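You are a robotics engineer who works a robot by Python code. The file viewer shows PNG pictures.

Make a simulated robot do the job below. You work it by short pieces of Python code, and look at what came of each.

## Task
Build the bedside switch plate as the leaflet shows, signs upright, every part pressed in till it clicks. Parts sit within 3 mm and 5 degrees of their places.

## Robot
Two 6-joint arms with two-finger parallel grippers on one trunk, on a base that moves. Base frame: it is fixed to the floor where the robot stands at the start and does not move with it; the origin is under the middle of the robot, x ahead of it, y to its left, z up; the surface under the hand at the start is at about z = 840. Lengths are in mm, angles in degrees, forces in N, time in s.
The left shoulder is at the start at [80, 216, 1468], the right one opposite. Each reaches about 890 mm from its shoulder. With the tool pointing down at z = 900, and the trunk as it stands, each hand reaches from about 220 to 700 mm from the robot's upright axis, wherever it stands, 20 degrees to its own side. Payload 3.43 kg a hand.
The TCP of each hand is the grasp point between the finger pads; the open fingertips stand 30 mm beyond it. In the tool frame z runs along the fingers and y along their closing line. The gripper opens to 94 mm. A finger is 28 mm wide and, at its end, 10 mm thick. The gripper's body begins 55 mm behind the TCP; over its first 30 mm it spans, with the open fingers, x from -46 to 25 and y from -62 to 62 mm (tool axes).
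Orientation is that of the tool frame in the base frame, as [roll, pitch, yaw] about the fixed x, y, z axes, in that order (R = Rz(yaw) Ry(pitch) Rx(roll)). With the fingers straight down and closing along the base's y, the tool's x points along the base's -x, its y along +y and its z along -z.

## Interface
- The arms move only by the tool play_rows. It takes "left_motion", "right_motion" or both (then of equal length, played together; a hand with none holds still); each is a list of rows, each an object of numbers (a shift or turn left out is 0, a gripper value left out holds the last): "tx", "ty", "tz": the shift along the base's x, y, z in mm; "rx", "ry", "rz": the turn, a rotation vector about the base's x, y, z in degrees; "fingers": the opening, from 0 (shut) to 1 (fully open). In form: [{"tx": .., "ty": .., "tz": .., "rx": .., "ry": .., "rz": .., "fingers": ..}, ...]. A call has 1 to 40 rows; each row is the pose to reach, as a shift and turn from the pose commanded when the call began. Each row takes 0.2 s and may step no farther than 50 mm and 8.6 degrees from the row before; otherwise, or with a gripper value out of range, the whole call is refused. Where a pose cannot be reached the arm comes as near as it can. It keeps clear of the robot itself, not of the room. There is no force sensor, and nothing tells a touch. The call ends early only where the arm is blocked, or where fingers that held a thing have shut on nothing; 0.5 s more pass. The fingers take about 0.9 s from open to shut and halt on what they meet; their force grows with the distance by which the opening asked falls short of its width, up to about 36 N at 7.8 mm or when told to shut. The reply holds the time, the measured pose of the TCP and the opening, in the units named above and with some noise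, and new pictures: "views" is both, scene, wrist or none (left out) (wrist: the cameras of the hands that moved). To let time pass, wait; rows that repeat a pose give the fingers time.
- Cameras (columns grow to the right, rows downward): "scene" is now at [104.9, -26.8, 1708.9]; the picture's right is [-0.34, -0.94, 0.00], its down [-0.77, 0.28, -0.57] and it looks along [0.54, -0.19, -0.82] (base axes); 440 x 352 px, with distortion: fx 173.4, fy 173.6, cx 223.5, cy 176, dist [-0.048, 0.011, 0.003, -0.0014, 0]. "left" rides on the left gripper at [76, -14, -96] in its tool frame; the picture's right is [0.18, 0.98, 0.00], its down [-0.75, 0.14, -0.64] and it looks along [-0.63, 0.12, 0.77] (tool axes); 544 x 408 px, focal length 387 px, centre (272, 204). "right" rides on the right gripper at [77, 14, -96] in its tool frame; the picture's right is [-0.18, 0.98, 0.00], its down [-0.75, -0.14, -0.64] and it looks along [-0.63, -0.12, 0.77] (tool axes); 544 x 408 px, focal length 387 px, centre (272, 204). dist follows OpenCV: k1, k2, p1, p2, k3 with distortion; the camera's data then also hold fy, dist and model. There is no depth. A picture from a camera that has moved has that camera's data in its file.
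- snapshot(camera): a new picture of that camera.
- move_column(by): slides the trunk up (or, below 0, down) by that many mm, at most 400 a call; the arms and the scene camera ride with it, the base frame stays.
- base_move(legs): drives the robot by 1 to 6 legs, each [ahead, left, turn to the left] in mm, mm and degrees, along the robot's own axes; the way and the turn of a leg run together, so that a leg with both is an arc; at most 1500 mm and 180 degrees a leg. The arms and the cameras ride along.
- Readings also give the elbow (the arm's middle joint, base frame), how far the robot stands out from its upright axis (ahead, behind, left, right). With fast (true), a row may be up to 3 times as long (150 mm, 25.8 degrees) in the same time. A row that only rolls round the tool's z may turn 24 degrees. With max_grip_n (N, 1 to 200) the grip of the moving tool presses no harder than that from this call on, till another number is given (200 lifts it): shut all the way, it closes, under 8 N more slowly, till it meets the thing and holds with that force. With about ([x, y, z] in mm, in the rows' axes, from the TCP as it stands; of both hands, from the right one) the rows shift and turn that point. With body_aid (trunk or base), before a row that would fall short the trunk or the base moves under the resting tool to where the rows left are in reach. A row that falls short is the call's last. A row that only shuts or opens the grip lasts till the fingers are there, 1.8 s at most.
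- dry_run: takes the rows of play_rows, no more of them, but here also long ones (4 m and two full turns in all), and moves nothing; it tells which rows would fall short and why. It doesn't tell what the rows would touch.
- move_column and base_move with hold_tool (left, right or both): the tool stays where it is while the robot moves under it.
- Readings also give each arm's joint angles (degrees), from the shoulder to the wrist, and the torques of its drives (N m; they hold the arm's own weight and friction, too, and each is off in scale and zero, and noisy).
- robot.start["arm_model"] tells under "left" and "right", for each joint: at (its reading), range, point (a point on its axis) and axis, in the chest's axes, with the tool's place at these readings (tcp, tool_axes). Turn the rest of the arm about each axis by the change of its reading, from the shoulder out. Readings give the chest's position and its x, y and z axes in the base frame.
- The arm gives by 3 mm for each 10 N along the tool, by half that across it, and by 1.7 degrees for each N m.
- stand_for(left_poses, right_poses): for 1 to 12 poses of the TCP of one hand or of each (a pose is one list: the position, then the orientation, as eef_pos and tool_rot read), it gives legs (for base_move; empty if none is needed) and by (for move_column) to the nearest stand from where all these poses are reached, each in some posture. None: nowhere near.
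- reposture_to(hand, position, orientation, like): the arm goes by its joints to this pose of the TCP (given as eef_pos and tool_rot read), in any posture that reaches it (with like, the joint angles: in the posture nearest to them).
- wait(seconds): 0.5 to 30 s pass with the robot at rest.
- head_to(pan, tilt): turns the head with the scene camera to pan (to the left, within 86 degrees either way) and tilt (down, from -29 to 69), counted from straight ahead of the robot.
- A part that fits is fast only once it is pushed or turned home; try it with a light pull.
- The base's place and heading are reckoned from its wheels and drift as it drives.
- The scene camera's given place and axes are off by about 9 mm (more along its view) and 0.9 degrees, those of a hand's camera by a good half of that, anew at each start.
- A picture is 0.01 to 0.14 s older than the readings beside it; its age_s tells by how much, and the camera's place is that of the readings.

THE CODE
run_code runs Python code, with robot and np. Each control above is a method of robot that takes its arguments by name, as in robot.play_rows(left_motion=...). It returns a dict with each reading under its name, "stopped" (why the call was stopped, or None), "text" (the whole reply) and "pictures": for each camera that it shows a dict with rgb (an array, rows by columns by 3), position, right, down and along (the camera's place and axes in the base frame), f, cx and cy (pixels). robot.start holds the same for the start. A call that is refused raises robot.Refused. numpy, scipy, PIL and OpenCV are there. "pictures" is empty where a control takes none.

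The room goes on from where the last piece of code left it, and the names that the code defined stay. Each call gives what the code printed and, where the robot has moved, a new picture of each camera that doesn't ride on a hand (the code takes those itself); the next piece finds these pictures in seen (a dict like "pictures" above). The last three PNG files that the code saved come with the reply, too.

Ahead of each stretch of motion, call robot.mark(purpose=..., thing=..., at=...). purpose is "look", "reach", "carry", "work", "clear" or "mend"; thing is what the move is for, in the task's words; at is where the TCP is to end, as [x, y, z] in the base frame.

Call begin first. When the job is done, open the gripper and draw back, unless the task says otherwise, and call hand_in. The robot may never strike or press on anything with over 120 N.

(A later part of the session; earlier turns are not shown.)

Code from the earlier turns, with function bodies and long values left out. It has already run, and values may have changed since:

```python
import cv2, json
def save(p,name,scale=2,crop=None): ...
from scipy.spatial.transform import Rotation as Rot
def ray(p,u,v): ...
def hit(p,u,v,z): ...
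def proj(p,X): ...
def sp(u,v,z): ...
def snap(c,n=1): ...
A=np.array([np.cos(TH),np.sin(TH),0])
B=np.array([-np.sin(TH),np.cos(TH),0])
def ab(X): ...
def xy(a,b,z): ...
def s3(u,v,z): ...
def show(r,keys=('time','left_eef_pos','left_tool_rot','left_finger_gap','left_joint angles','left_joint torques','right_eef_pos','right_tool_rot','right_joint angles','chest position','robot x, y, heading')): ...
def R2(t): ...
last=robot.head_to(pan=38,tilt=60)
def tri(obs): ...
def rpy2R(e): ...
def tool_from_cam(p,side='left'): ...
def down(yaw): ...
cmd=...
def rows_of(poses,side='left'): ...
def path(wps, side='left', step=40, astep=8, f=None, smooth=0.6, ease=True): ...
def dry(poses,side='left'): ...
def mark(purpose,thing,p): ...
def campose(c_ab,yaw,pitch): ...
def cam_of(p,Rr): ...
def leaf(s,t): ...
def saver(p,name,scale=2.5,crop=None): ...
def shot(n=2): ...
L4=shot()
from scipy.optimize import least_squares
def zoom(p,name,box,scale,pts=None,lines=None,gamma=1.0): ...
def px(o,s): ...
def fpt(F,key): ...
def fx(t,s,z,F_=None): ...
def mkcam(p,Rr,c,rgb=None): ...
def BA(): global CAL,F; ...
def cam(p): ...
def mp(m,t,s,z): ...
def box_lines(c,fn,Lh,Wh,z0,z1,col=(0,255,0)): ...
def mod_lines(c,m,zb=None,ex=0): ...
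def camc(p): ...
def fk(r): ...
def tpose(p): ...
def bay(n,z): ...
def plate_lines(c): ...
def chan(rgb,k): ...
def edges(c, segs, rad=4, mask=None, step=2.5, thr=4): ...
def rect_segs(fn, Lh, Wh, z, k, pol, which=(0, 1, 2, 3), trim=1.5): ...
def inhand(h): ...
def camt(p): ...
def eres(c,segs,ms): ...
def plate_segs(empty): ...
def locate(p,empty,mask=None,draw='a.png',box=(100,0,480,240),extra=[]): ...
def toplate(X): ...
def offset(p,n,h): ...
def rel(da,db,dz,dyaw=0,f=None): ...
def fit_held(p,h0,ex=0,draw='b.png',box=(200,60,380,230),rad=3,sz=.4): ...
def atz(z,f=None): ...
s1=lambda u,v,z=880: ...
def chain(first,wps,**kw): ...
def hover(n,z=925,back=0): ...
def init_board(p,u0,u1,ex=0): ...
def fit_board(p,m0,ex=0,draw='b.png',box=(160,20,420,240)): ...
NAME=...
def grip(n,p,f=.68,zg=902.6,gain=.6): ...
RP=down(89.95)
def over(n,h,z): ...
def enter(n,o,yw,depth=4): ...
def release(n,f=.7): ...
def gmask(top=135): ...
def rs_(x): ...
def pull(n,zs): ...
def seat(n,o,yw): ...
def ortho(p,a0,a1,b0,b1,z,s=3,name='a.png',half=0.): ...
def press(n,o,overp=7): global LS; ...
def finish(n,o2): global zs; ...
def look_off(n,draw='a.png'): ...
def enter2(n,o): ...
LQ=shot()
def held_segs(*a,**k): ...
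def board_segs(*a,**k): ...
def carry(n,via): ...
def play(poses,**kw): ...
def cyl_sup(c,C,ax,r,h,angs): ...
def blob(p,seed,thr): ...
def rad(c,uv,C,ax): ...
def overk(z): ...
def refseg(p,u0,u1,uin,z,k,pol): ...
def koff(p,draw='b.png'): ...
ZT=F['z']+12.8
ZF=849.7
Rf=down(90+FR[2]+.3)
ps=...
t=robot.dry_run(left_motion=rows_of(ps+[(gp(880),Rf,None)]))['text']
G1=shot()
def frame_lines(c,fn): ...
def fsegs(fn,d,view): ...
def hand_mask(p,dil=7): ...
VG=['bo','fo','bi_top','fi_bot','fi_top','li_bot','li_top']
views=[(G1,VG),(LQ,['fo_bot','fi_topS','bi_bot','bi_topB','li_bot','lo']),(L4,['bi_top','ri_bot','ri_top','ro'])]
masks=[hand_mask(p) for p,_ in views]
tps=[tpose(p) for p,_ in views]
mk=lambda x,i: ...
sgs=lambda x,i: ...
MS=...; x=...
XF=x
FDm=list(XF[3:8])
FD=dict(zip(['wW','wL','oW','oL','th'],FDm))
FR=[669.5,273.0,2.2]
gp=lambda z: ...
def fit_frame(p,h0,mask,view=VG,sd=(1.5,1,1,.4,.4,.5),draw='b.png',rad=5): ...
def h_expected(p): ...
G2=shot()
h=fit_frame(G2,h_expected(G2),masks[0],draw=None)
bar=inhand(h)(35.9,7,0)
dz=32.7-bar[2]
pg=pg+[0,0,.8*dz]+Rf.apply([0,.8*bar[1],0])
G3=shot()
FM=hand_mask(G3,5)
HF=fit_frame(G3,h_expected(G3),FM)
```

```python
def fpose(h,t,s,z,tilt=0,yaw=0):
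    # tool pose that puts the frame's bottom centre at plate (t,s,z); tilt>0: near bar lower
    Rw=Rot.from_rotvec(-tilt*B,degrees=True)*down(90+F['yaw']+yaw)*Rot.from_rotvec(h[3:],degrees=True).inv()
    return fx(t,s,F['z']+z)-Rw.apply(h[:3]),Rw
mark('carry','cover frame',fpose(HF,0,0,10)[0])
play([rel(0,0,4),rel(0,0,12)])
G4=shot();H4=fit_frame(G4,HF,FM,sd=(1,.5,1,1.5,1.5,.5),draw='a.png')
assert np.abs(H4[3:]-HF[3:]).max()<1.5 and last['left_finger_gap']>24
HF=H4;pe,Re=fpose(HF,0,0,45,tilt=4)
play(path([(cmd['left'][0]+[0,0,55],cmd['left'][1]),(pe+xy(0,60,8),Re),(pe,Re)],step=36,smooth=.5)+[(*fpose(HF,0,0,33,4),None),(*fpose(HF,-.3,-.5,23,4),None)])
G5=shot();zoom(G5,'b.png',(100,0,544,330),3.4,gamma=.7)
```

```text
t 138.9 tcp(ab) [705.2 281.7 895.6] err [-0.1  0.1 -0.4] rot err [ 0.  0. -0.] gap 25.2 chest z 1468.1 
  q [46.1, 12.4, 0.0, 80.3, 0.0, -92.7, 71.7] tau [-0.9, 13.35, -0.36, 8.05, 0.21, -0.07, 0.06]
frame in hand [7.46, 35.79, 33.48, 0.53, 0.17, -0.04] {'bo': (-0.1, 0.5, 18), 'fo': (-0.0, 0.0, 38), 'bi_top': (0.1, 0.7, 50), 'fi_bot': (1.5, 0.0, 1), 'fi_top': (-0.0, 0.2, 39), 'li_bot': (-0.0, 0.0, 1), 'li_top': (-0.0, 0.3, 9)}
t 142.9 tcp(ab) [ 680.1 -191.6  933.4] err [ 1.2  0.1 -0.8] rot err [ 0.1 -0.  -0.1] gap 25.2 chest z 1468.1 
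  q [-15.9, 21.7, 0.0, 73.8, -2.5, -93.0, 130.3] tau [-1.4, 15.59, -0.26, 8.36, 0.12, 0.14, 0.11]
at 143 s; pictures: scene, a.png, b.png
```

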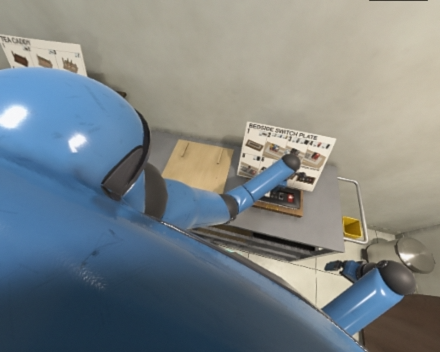

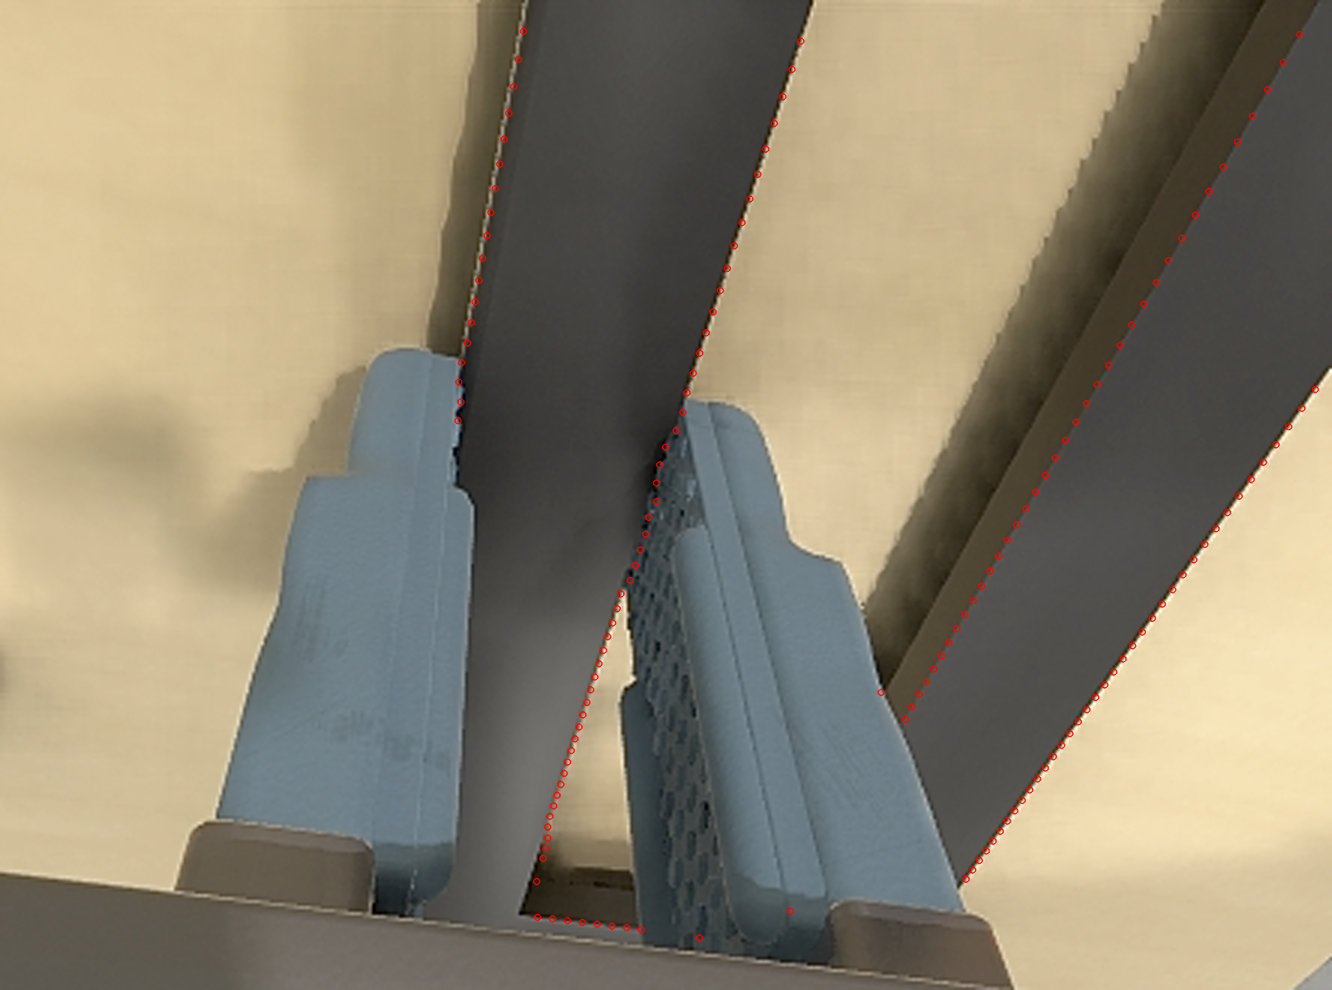

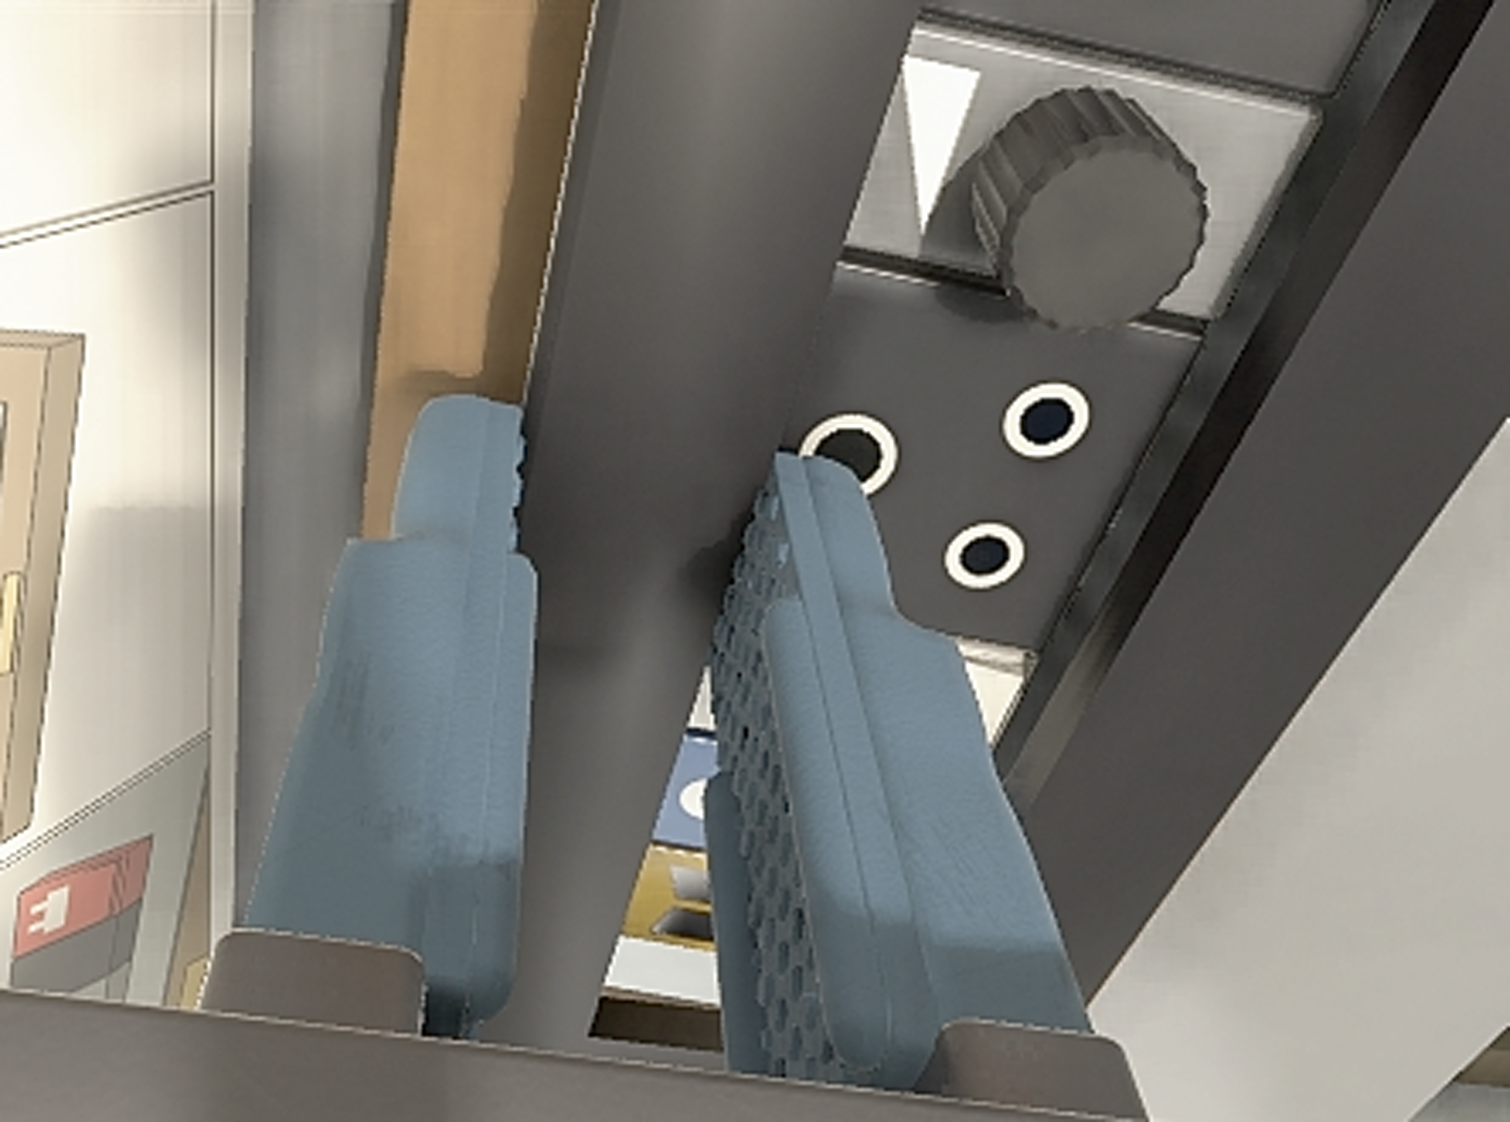

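```python
HF=np.array([7.9,35.73,33.41,.56,.06,.02])
cz=lambda t,s:fx(t,s,ZT)
def ring_segs(t0,s0,r):
    a_=np.linspace(0,2*np.pi,9);out=[]
    for a0 in a_[:-1]:
        n_=np.array([np.cos(a0),np.sin(a0)]);tt=np.array([-n_[1],n_[0]])*.2;c_=np.array([t0,s0])+r*n_
        out.append((cz(*(c_-tt)),cz(*(c_+tt)),cz(t0,s0),'Y',1))
    return out
FS=[(cz(12.6,-42.45),cz(17.5,-42.45),cz(14,-38),'Y',1),(cz(11.75,-41.5),cz(11.75,-33),cz(14,-38),'Y',1),
    (cz(5,92.1),cz(19,92.1),cz(10,85),'B',-1),(cz(-21.6,-44),cz(-21.6,-26),cz(0,-35),'Y',1),(cz(-21.6,26),cz(-21.6,40),cz(0,35),'Y',1),
    (fx(F['wW'],-60,F['z']-F['pt']),fx(F['wW'],15,F['z']-F['pt']),fx(0,0,F['z']-F['pt']),'S',1)]+ring_segs(-9.03,-9.12,4.3)+ring_segs(-9.02,9.9,4.3)
def floc(p,draw='a.png',skip=()):
    p0,R0=tpose(p);x=np.zeros(6);sg=FS
    mk=lambda x:mkcam(p0+x[:3],Rot.from_rotvec(x[3:],degrees=True)*R0,CAL,p['rgb'])
    for it in range(3):
        ms=[m for m in edges(mk(x),sg,rad=4.5 if it==0 else 2.2,mask=FM,step=2) if m[0] not in skip]
        s=least_squares(lambda x:np.r_[eres(mk(x),sg,ms)/.8,x[:3]/.6,x[3:]/.15],x,loss='soft_l1');x=s.x
    e=eres(mk(x),sg,ms);ids=np.array([m[0] for m in ms])
    P,Q=p0+x[:3],Rot.from_rotvec(x[3:],degrees=True)*R0;p['vis']=(P,Q)
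    fn=inhand(HF);w=lambda t,s,z:toplate(P+Q.apply(fn(t,s,z)));wW,wL=FDm[:2]
    with np.printoptions(precision=2):
        print('read',ab(p0),'vis',ab(P),'drot',ab(x[3:]),{int(i):float(e[ids==i].mean().round(1)) for i in set(ids)})
        yaw=np.degrees(w(0,-1,0)-w(0,0,0))[0]
        print('frame centre',w(0,0,0),'yaw',yaw.round(2),'corners FL',w(-wW,wL,0),'FR',w(-wW,-wL,0),'BL',w(wW,wL,0),'BR',w(wW,-wL,0))
    if draw: zoom(p,draw,(180,0,544,330),3.4,gamma=.7,pts=[m[2] for m in ms],lines=frame_lines(camt(p),fn))
    return w(0,0,0),yaw
def frame_lines(c,fn):
    wW,wL,oW,oL,th=FDm
    return [tuple(proj(c,[fn(*a_),fn(*b_)])) for a_,b_ in [((-wW,-60,0),(-wW,wL,0)),((-wW,-60,th),(-wW,wL,th)),((wW,-60,th),(wW,wL,th)),((wW,wL,0),(-wW,wL,0)),((wW,wL,th),(-wW,wL,th)),((-oW+.3,-60,th-.5),(-oW+.3,wL,th-.5))]]
o,yw=floc(G5)
```

```text
read [ 680.14 -191.32  934.14] vis [ 680.21 -191.37  933.93] drot [-0.01  0.11 -0.26] {0: 0.7, 1: 0.7, 2: -0.4, 3: -1.5, 4: -0.0, 5: 0.1, 6: -0.1, 7: 0.4, 8: 1.2, 9: 1.5, 10: 1.6, 11: 1.0, 12: 0.1, 13: -0.3, 14: -0.2, 15: 0.2, 16: 0.9, 17: 1.3, 18: 1.5, 19: 1.0, 20: 0.3, 21: -0.2}
frame centre [ 0.9  -0.32 22.82] yaw -0.45 corners FL [-21.28  93.28  21.61] FR [-22.76 -93.55  20.86] BL [24.55 92.91 24.77] BR [ 23.08 -93.93  24.02]
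at 143 s; pictures: a.png
```

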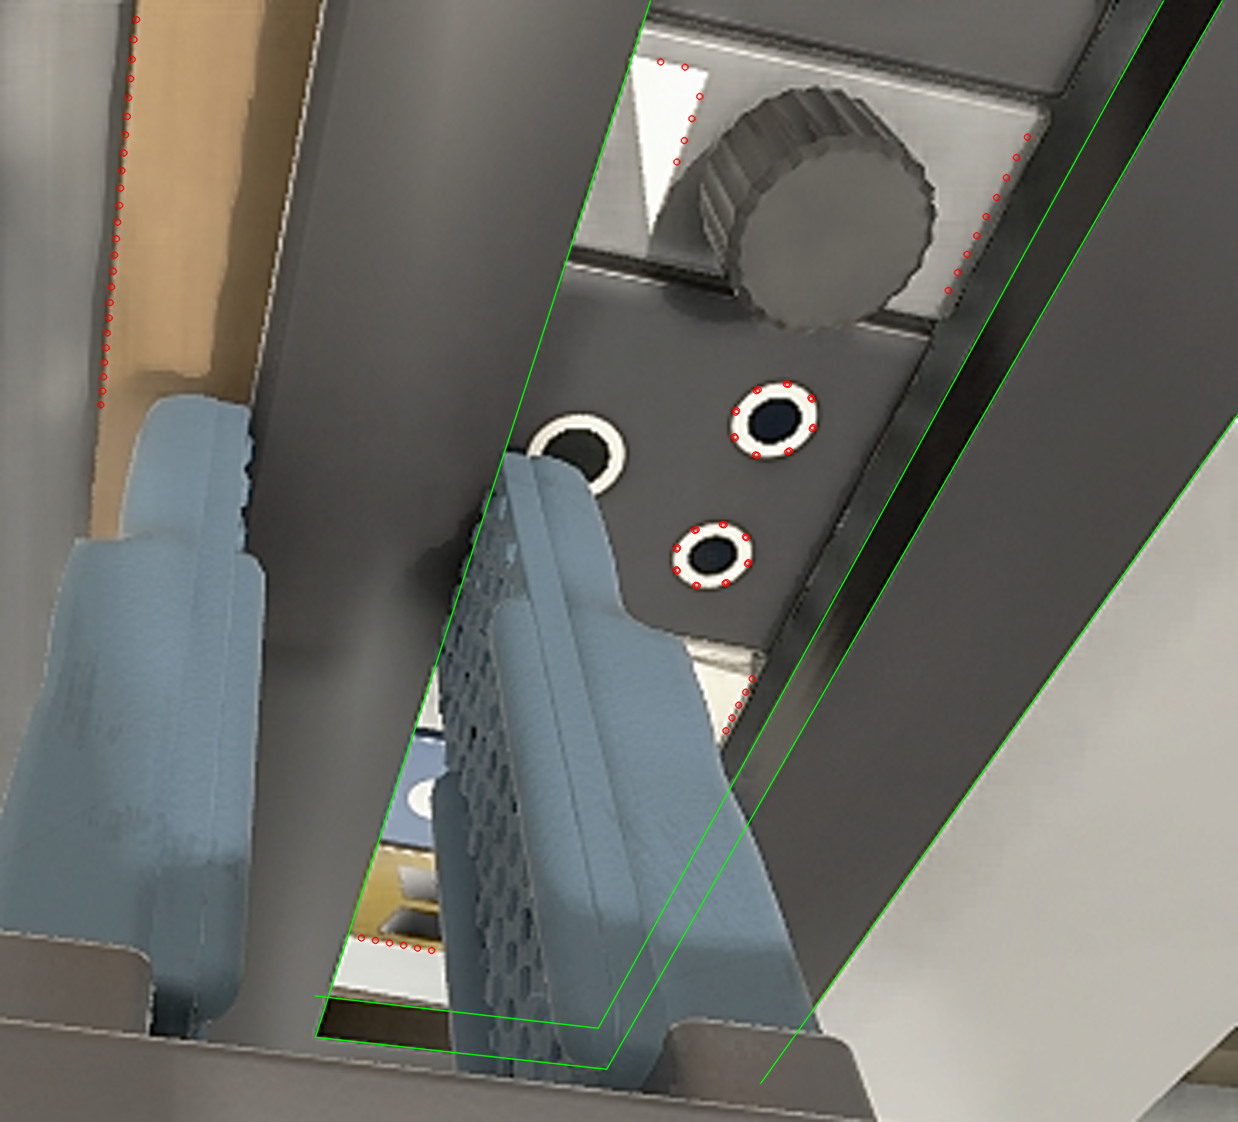

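```python
FS=FS[:6]+ring_segs(-9.03,-9.12,4.55)+ring_segs(-9.02,9.9,4.55)
o,yw=floc(G5,None,skip=(3,4))
def frel(dt,ds,dz,dyaw=0,dtilt=0,dpitch=0,about=(0,0,0),f=None):
    P,Q=cmd['left'];C=P+Q.apply(inhand(HF)(*about));Rr=Rot.from_rotvec(np.array([0,0,dyaw])-dtilt*B+dpitch*A,degrees=True)
    return (C+Rr.apply(P-C)+xy(dt,ds,dz),Rr*Q,f)
tg=np.array([-1.3,.1,16.3]);d=tg-o
play([frel(d[0],d[1],d[2]*.6,-yw*.8,0,-.2),frel(*d,-yw*.8,0,-.2)])
G6=shot();o,yw=floc(G6,skip=(3,4))
```

```text
read [ 680.14 -191.32  934.14] vis [ 680.12 -191.21  933.36] drot [ 0.25  0.   -0.08] {0: 0.3, 1: -0.2, 2: -0.4, 5: 0.1, 6: 0.1, 7: 0.2, 8: 0.3, 9: 0.3, 10: 0.2, 11: -0.2, 12: -0.2, 13: -0.2, 14: -0.3, 15: -0.3, 16: 0.0, 17: 0.2, 18: 0.4, 19: 0.2, 20: 0.1, 21: -0.1}
frame centre [ 0.9  -0.12 22.14] yaw -0.27 corners FL [-21.58  93.42  21.33] FR [-22.46 -93.41  19.72] BL [24.25 93.18 24.57] BR [ 23.38 -93.65  22.96]
t 143.7 tcp(ab) [ 677.6 -192.   926.8] err [ 0.8 -0.8 -1.6] rot err [ 0.1 -0.  -0.1] gap 25.2 chest z 1468.1 
  q [-16.0, 21.1, 0.0, 73.4, -2.4, -91.9, 130.8] tau [-0.52, 15.34, -0.24, 8.4, 0.18, 0.18, 0.03]
read [ 677.54 -191.11  926.95] vis [ 677.33 -191.11  926.91] drot [ 0.18 -0.03 -0.06] {0: 0.4, 1: -0.3, 2: -0.4, 5: 0.0, 6: 0.2, 7: 0.2, 8: 0.4, 9: 0.3, 10: 0.2, 11: -0.2, 12: -0.2, 13: -0.1, 14: -0.2, 15: -0.2, 16: 0.1, 17: 0.2, 18: 0.4, 19: 0.2, 20: 0.1, 21: -0.1}
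frame centre [-1.82 -0.36 15.7 ] yaw 0.0 corners FL [-24.74  93.07  14.42] FR [-24.73 -93.78  13.69] BL [21.09 93.06 17.71] BR [ 21.1  -93.79  16.98]
at 144 s; pictures: scene, a.png
```

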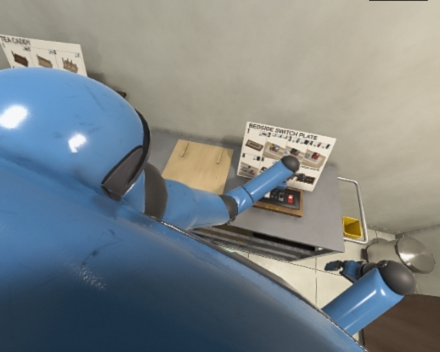

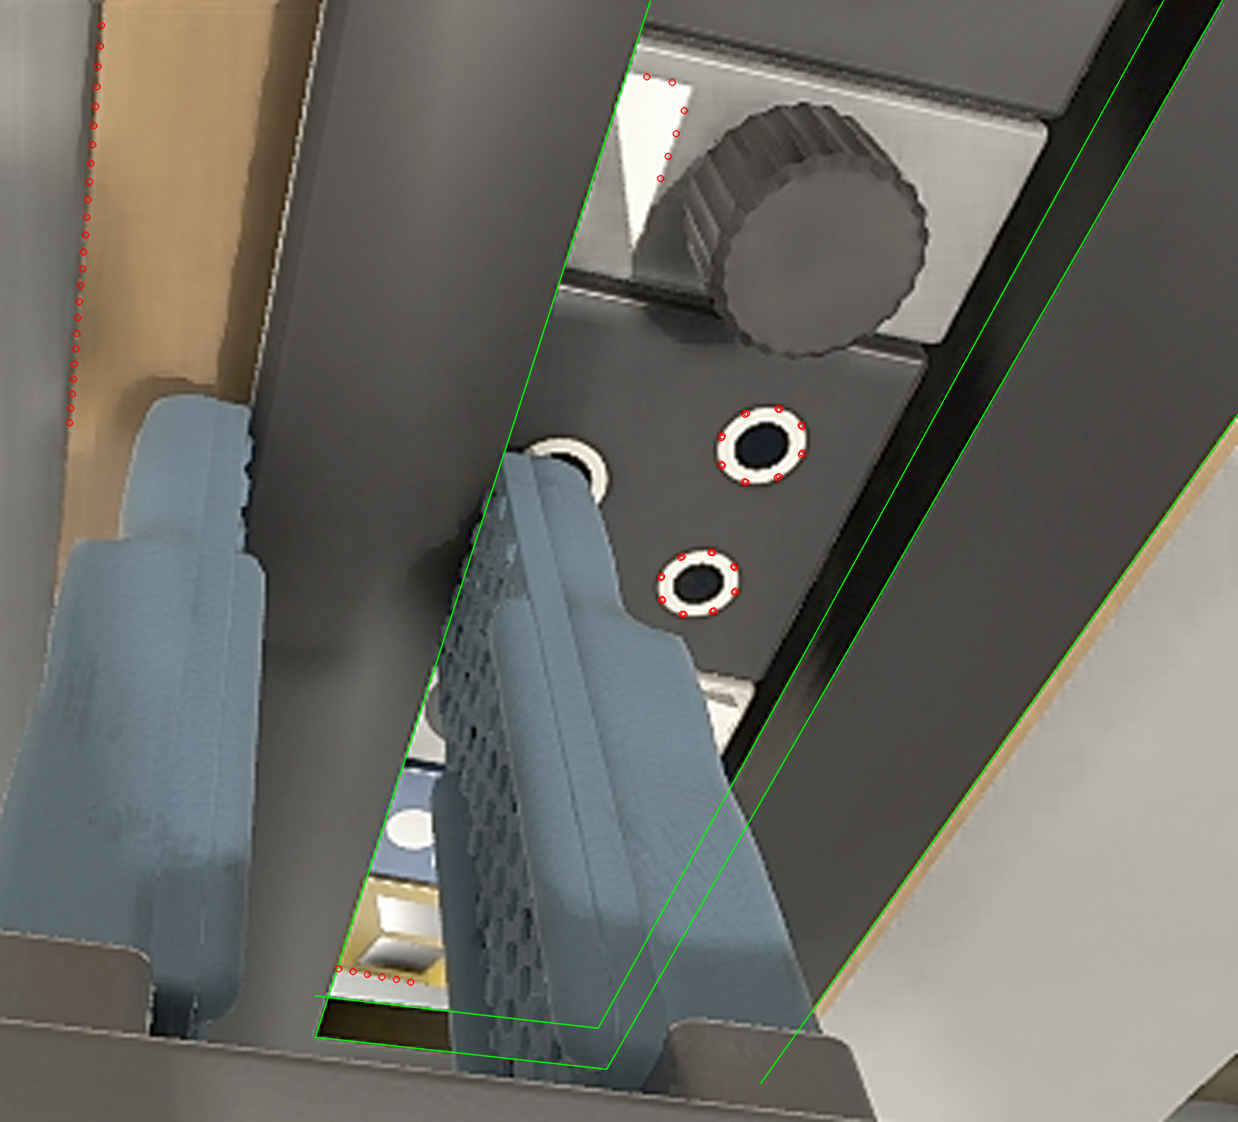

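```python
play([frel(*(np.array([-1.,.25,14.3])-o),0,0,-.1),frel(*(np.array([-.5,.25,12.8])-o),0,0,-.1),frel(*(np.array([.5,.25,12.4])-o),0,0,-.1)])
G7=shot();fit_frame(G7,HF,FM,view=['bo','fo','fi_top','li_top'],draw=None,rad=3);o,yw=floc(G7,skip=(2,3,4))
zoom(G7,'b.png',(255,230,345,320),10,gamma=.6)
```

```text
t 144.4 tcp(ab) [ 678.8 -191.3  924.2] err [-0.3 -0.8 -0.8] rot err [-0.3  0.3 -0.3] gap 25.2 chest z 1467.6 
  q [-15.5, 21.3, 0.0, 72.7, -1.7, -91.2, 130.2] tau [-0.29, 14.96, -0.26, 7.27, -0.26, 0.26, 0.14]
frame in hand [7.75, 35.82, 33.39, 0.51, 0.19, -0.02] {'bo': (-0.0, 0.5, 18), 'fo': (0.0, 0.0, 39), 'fi_top': (-0.0, 0.1, 34), 'li_top': (-0.0, 0.2, 9)}
read [ 678.74 -190.56  924.77] vis [ 678.49 -190.04  924.39] drot [-0.   -0.02 -0.09] {0: 0.3, 1: -0.2, 5: 0.0, 6: 0.2, 7: 0.2, 8: 0.3, 9: 0.2, 10: 0.1, 11: -0.2, 12: -0.1, 13: -0.0, 14: -0.2, 15: -0.3, 16: -0.1, 17: 0.1, 18: 0.3, 19: 0.3, 20: 0.2, 21: 0.0}
frame centre [-0.85  0.39 13.43] yaw -0.17 corners FL [-23.49  93.87  11.14] FR [-24.06 -92.97  12.65] BL [22.35 93.76 14.22] BR [ 21.78 -93.08  15.72]
at 144 s; pictures: scene, a.png, b.png
```

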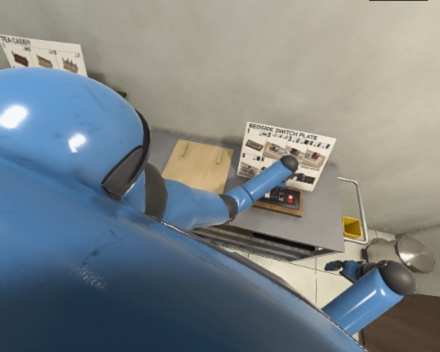

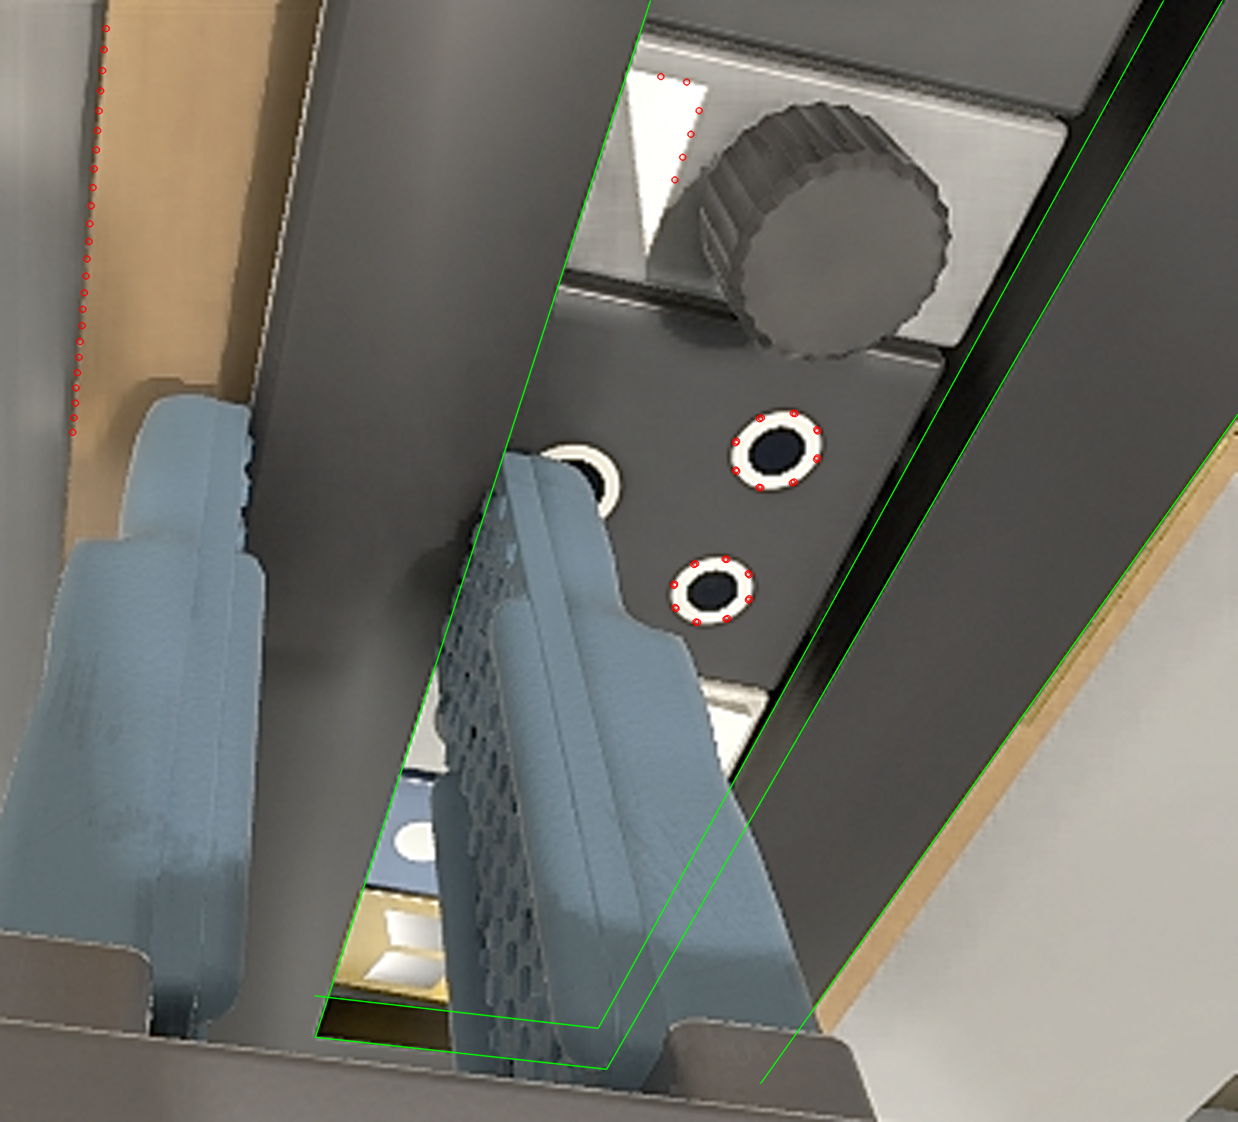

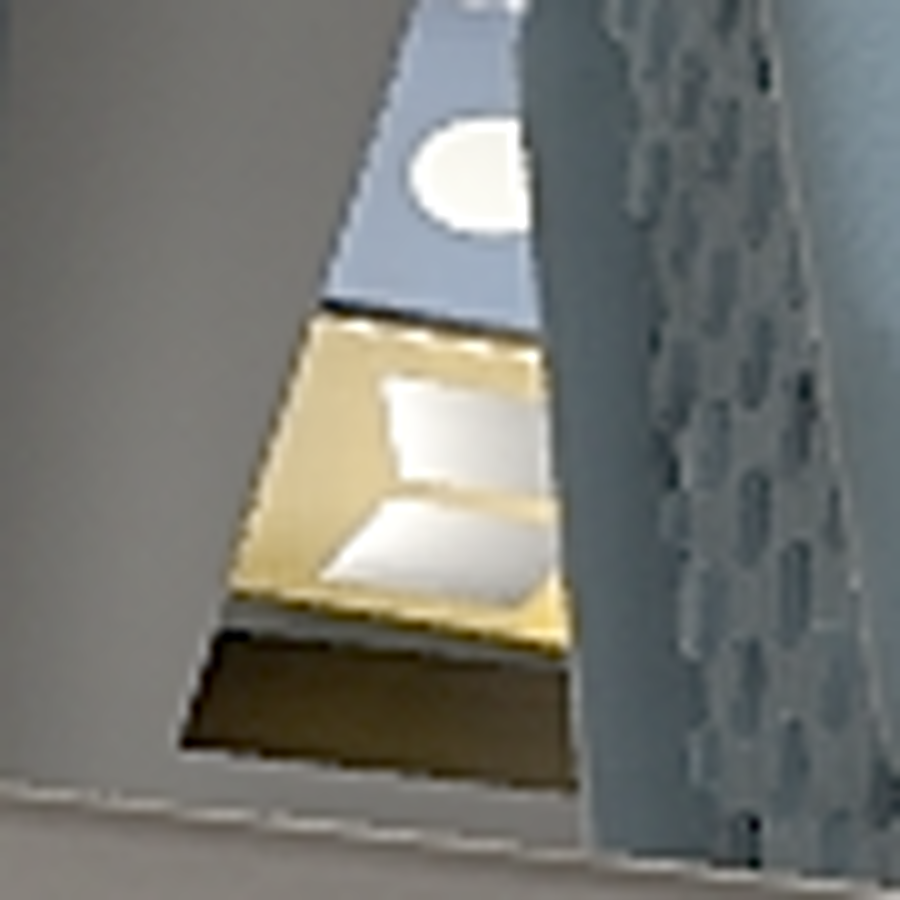

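```python
play([frel(-.3,-1.4,.6)])
G8=shot();o,yw=floc(G8,skip=(2,3,4))
zoom(G8,'b.png',(255,230,345,320),10,gamma=.6)
```

```text
t 145.1 tcp(ab) [ 679.5 -192.   925.6] err [ 0.8 -0.  -0. ] rot err [ 0.2 -0.2 -0.2] gap 25.2 chest z 1469.0 
  q [-15.9, 21.5, 0.0, 72.3, -2.4, -91.2, 130.7] tau [-0.7, 15.85, -0.24, 8.39, 0.25, 0.02, 0.08]
read [ 680.22 -191.71  925.31] vis [ 679.31 -191.61  923.44] drot [ 0.    0.02 -0.03] {0: 0.3, 1: -0.1, 5: 0.0, 6: 0.1, 7: 0.3, 8: 0.3, 9: 0.2, 10: 0.1, 11: -0.2, 12: -0.1, 13: -0.1, 14: -0.1, 15: -0.2, 16: -0.1, 17: 0.0, 18: 0.2, 19: 0.3, 20: 0.3, 21: 0.1}
frame centre [ 0.2  -0.95 12.22] yaw -0.01 corners FL [-22.7   92.48  10.63] FR [-22.73 -94.37  10.48] BL [23.12 92.47 13.96] BR [ 23.1  -94.38  13.81]
at 145 s; pictures: scene, a.png, b.png
```

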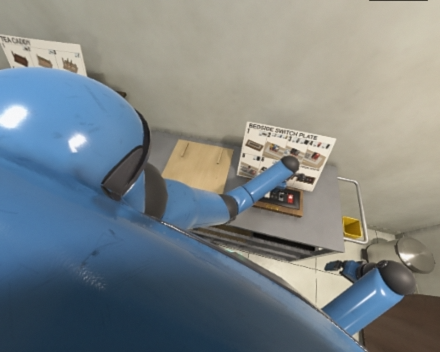

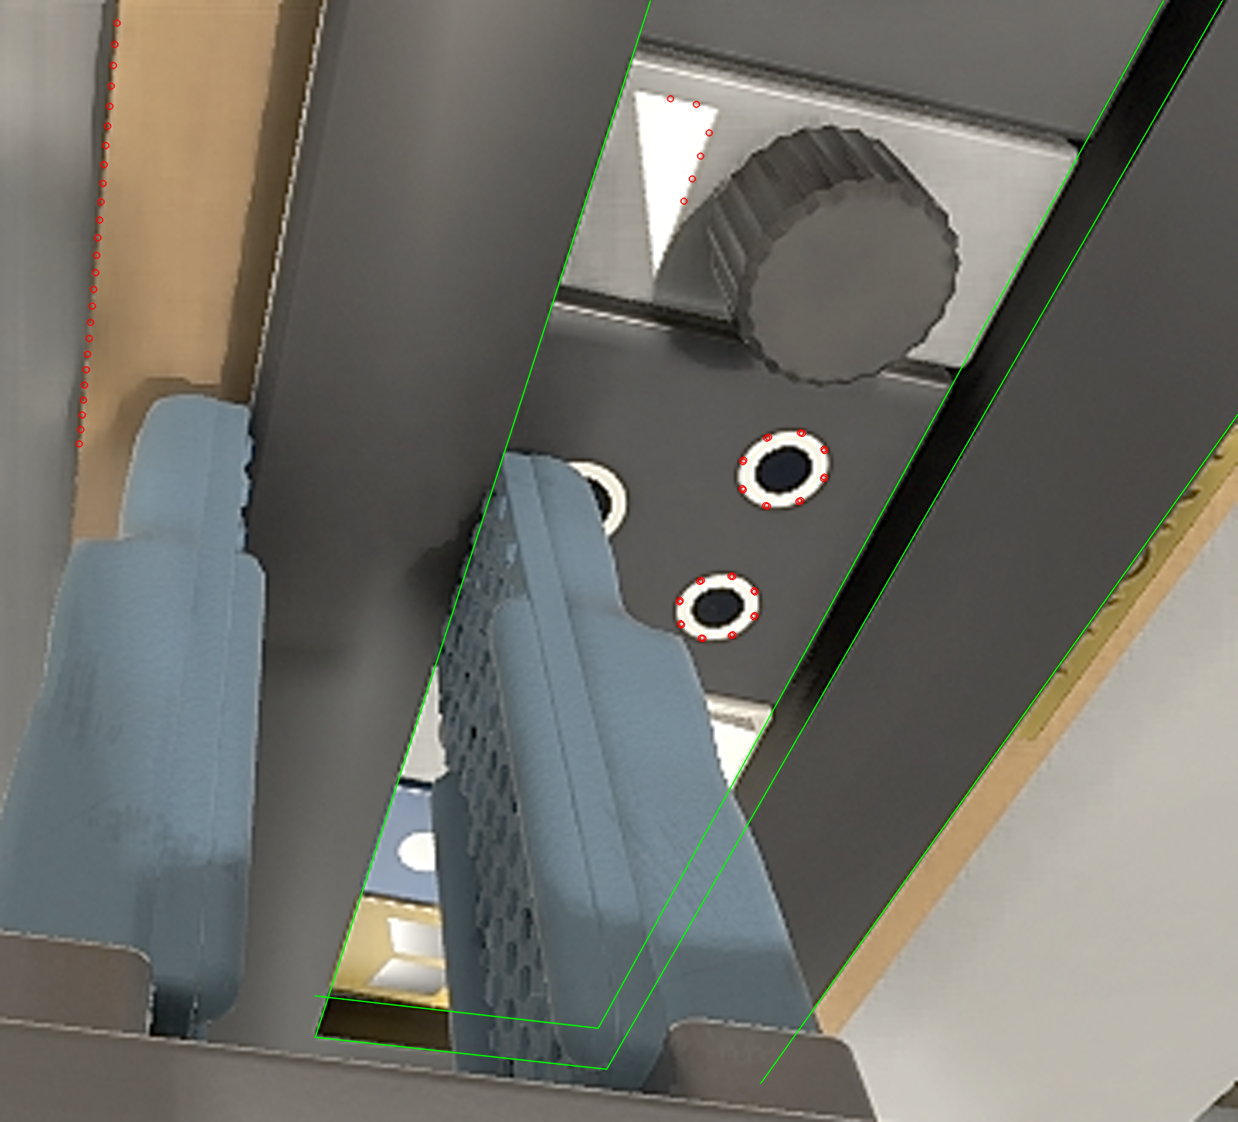

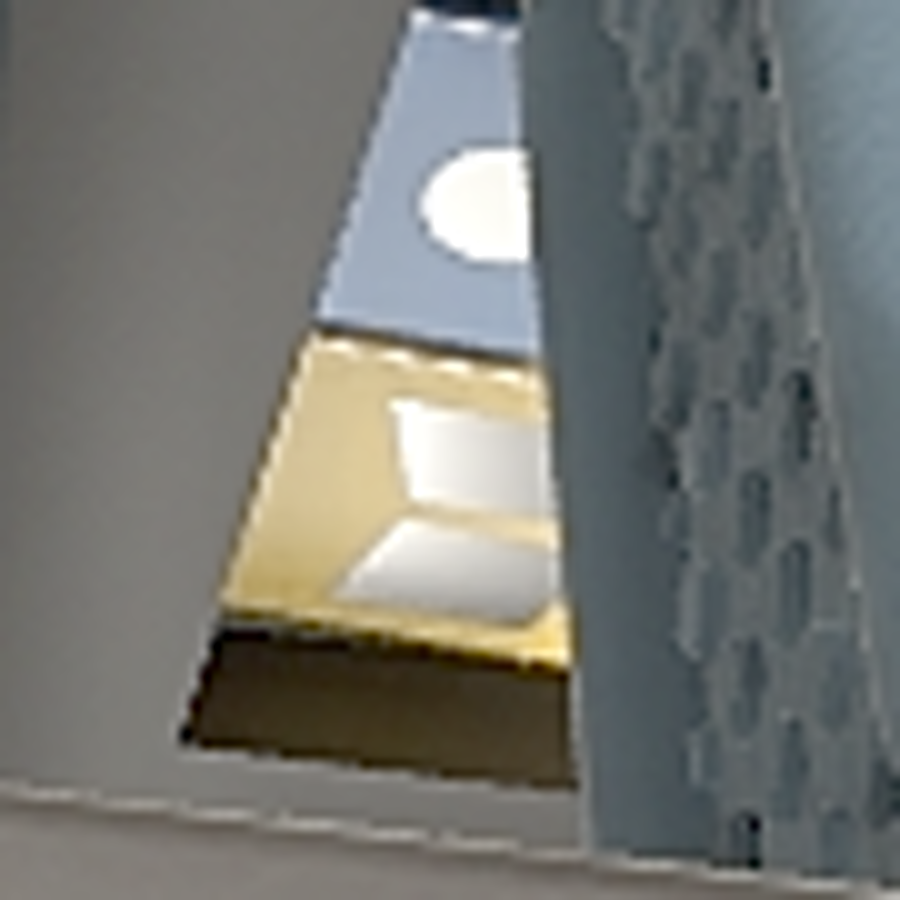

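```python
ab_=(-FDm[0],0,0)
play([frel(.3,.2,-.8,0,-1.3,0,about=ab_),frel(.3,.2,-2.1,0,-2.6,0,about=ab_)])
G9=shot();fit_frame(G9,HF,FM,view=['bo','fo','fi_top','li_top'],draw=None,rad=3);o,yw=floc(G9,skip=(2,3,4))
zoom(G9,'b.png',(255,230,345,320),8,gamma=.6)
```

```text
t 146.0 tcp(ab) [ 681.6 -191.   918.9] err [ 0.9  0.8 -2. ] rot err [ 0.1  0.1 -0. ] gap 25.2 chest z 1469.0 
  q [-14.9, 23.1, 0.0, 69.2, -0.4, -91.7, 129.9] tau [-1.45, 16.17, -0.24, 7.99, 0.12, 0.06, 0.08]
frame in hand [7.54, 35.86, 33.42, 0.17, 0.3, 0.05] {'bo': (-0.1, 0.5, 18), 'fo': (0.0, 0.1, 38), 'fi_top': (0.0, 0.1, 34), 'li_top': (-0.0, 0.1, 8)}
read [ 681.61 -190.94  919.93] vis [ 680.99 -190.64  918.88] drot [ 0.01  0.01 -0.08] {0: 0.2, 1: -0.0, 5: 0.0, 6: 0.1, 7: 0.3, 8: 0.3, 9: 0.2, 10: 0.1, 11: -0.2, 12: -0.1, 13: -0.1, 14: -0.1, 15: -0.3, 16: -0.1, 17: 0.0, 18: 0.2, 19: 0.3, 20: 0.3, 21: 0.0}
frame centre [ 0.16 -0.09  9.38] yaw 0.07 corners FL [-22.92  93.3    8.74] FR [-22.69 -93.54   8.96] BL [23.01 93.36  9.8 ] BR [ 23.25 -93.48  10.01]
at 146 s; pictures: scene, a.png, b.png
```

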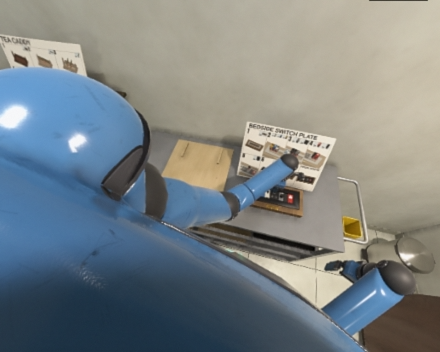

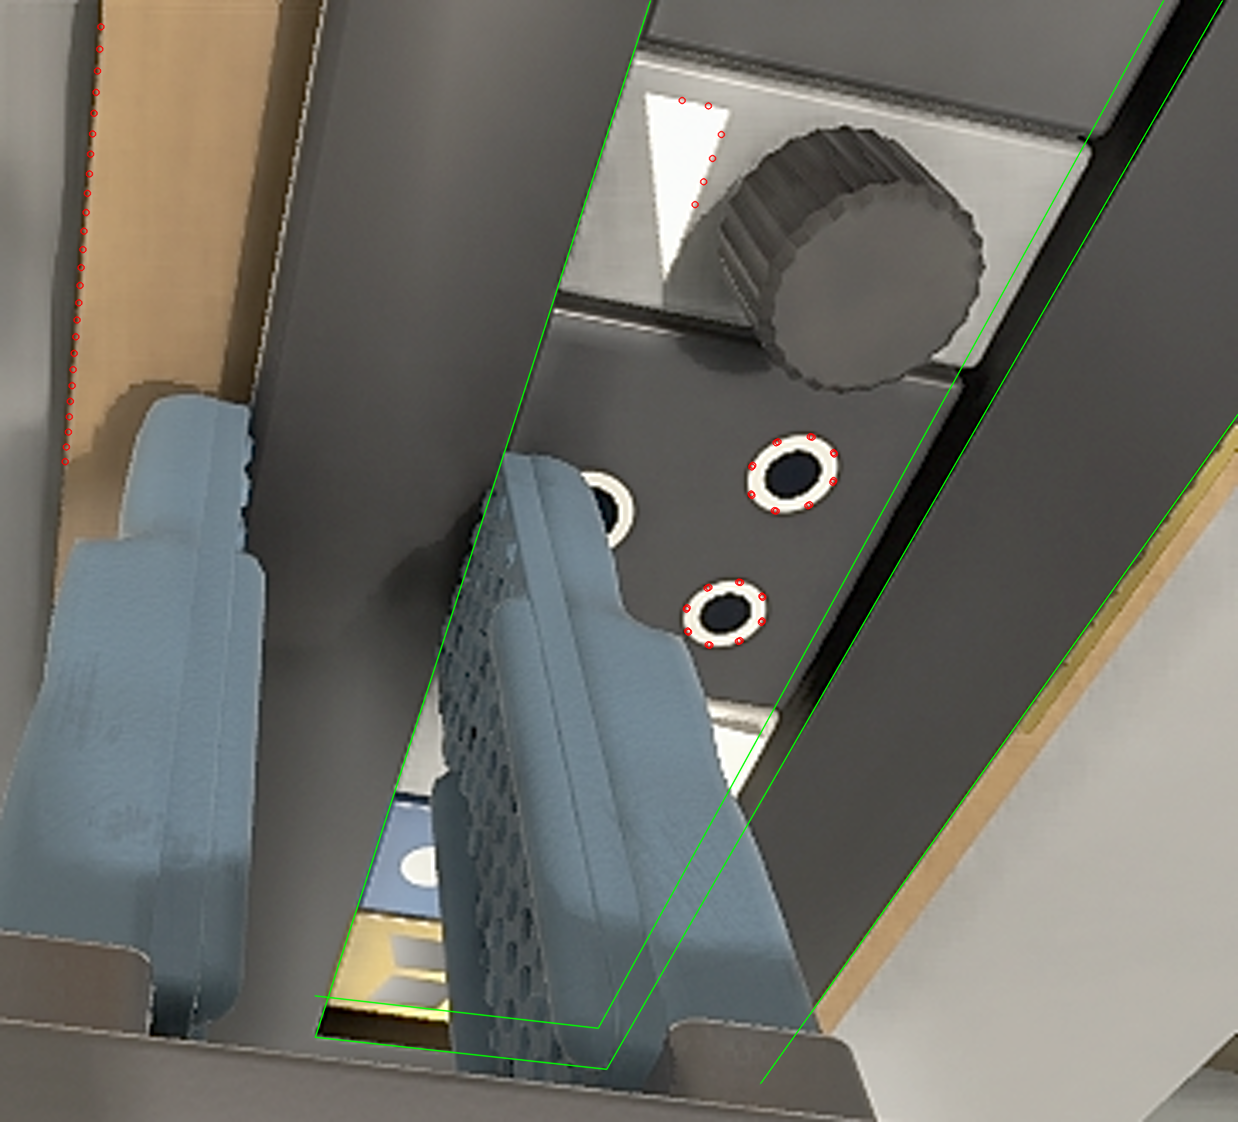

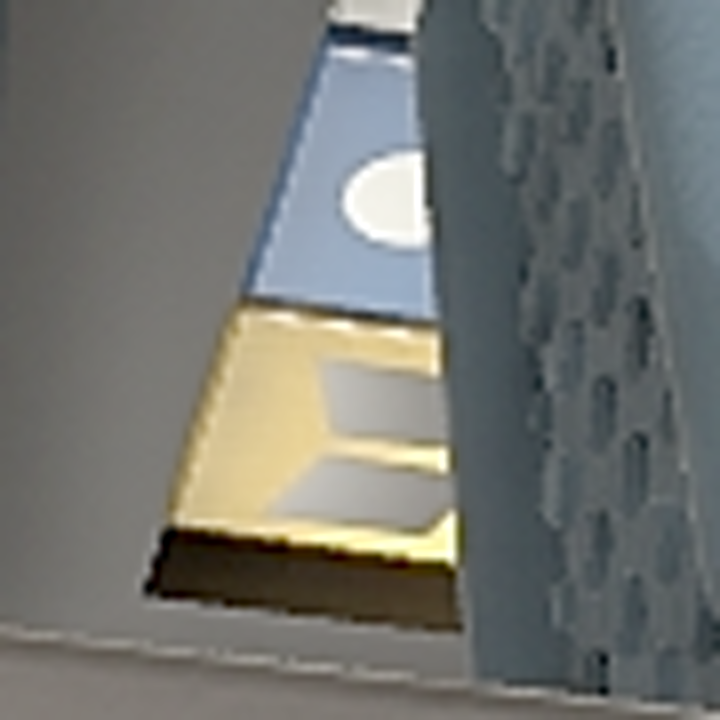

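```python
play([rel(0,0,.4,f=.34)])
RQ=down(89.65)
mark('work','cover frame',fx(0,0,F['z']+7.6+29.8))
play([rel(-3,0,7,f=.45),(fx(14,5,928),RQ,.64),(fx(0,0,925),RQ,.64)])
J1=shot();zoom(J1,'a.png',(0,0,544,330),2.8,gamma=.7)
```

```text
t 146.7 tcp(ab) [ 681.7 -191.1  918.8] err [ 1.   0.6 -2.5] rot err [ 0.1  0.1 -0. ] gap 32.4 chest z 1469.0 
  q [-14.9, 23.2, 0.0, 69.0, -0.4, -91.6, 129.9] tau [-0.92, 15.79, -0.45, 8.17, 0.22, 0.01, 0.07]
t 147.8 tcp(ab) [ 646.5 -197.1  922.6] err [ 1.   1.2 -2.4] rot err [-0.2 -0.3 -0. ] gap 60.4 chest z 1469.0 
  q [-18.0, 19.3, 0.0, 75.5, -0.1, -94.4, 133.0] tau [-0.47, 15.04, -0.29, 7.85, 0.28, -0.05, 0.04]
at 148 s; pictures: scene, a.png
```

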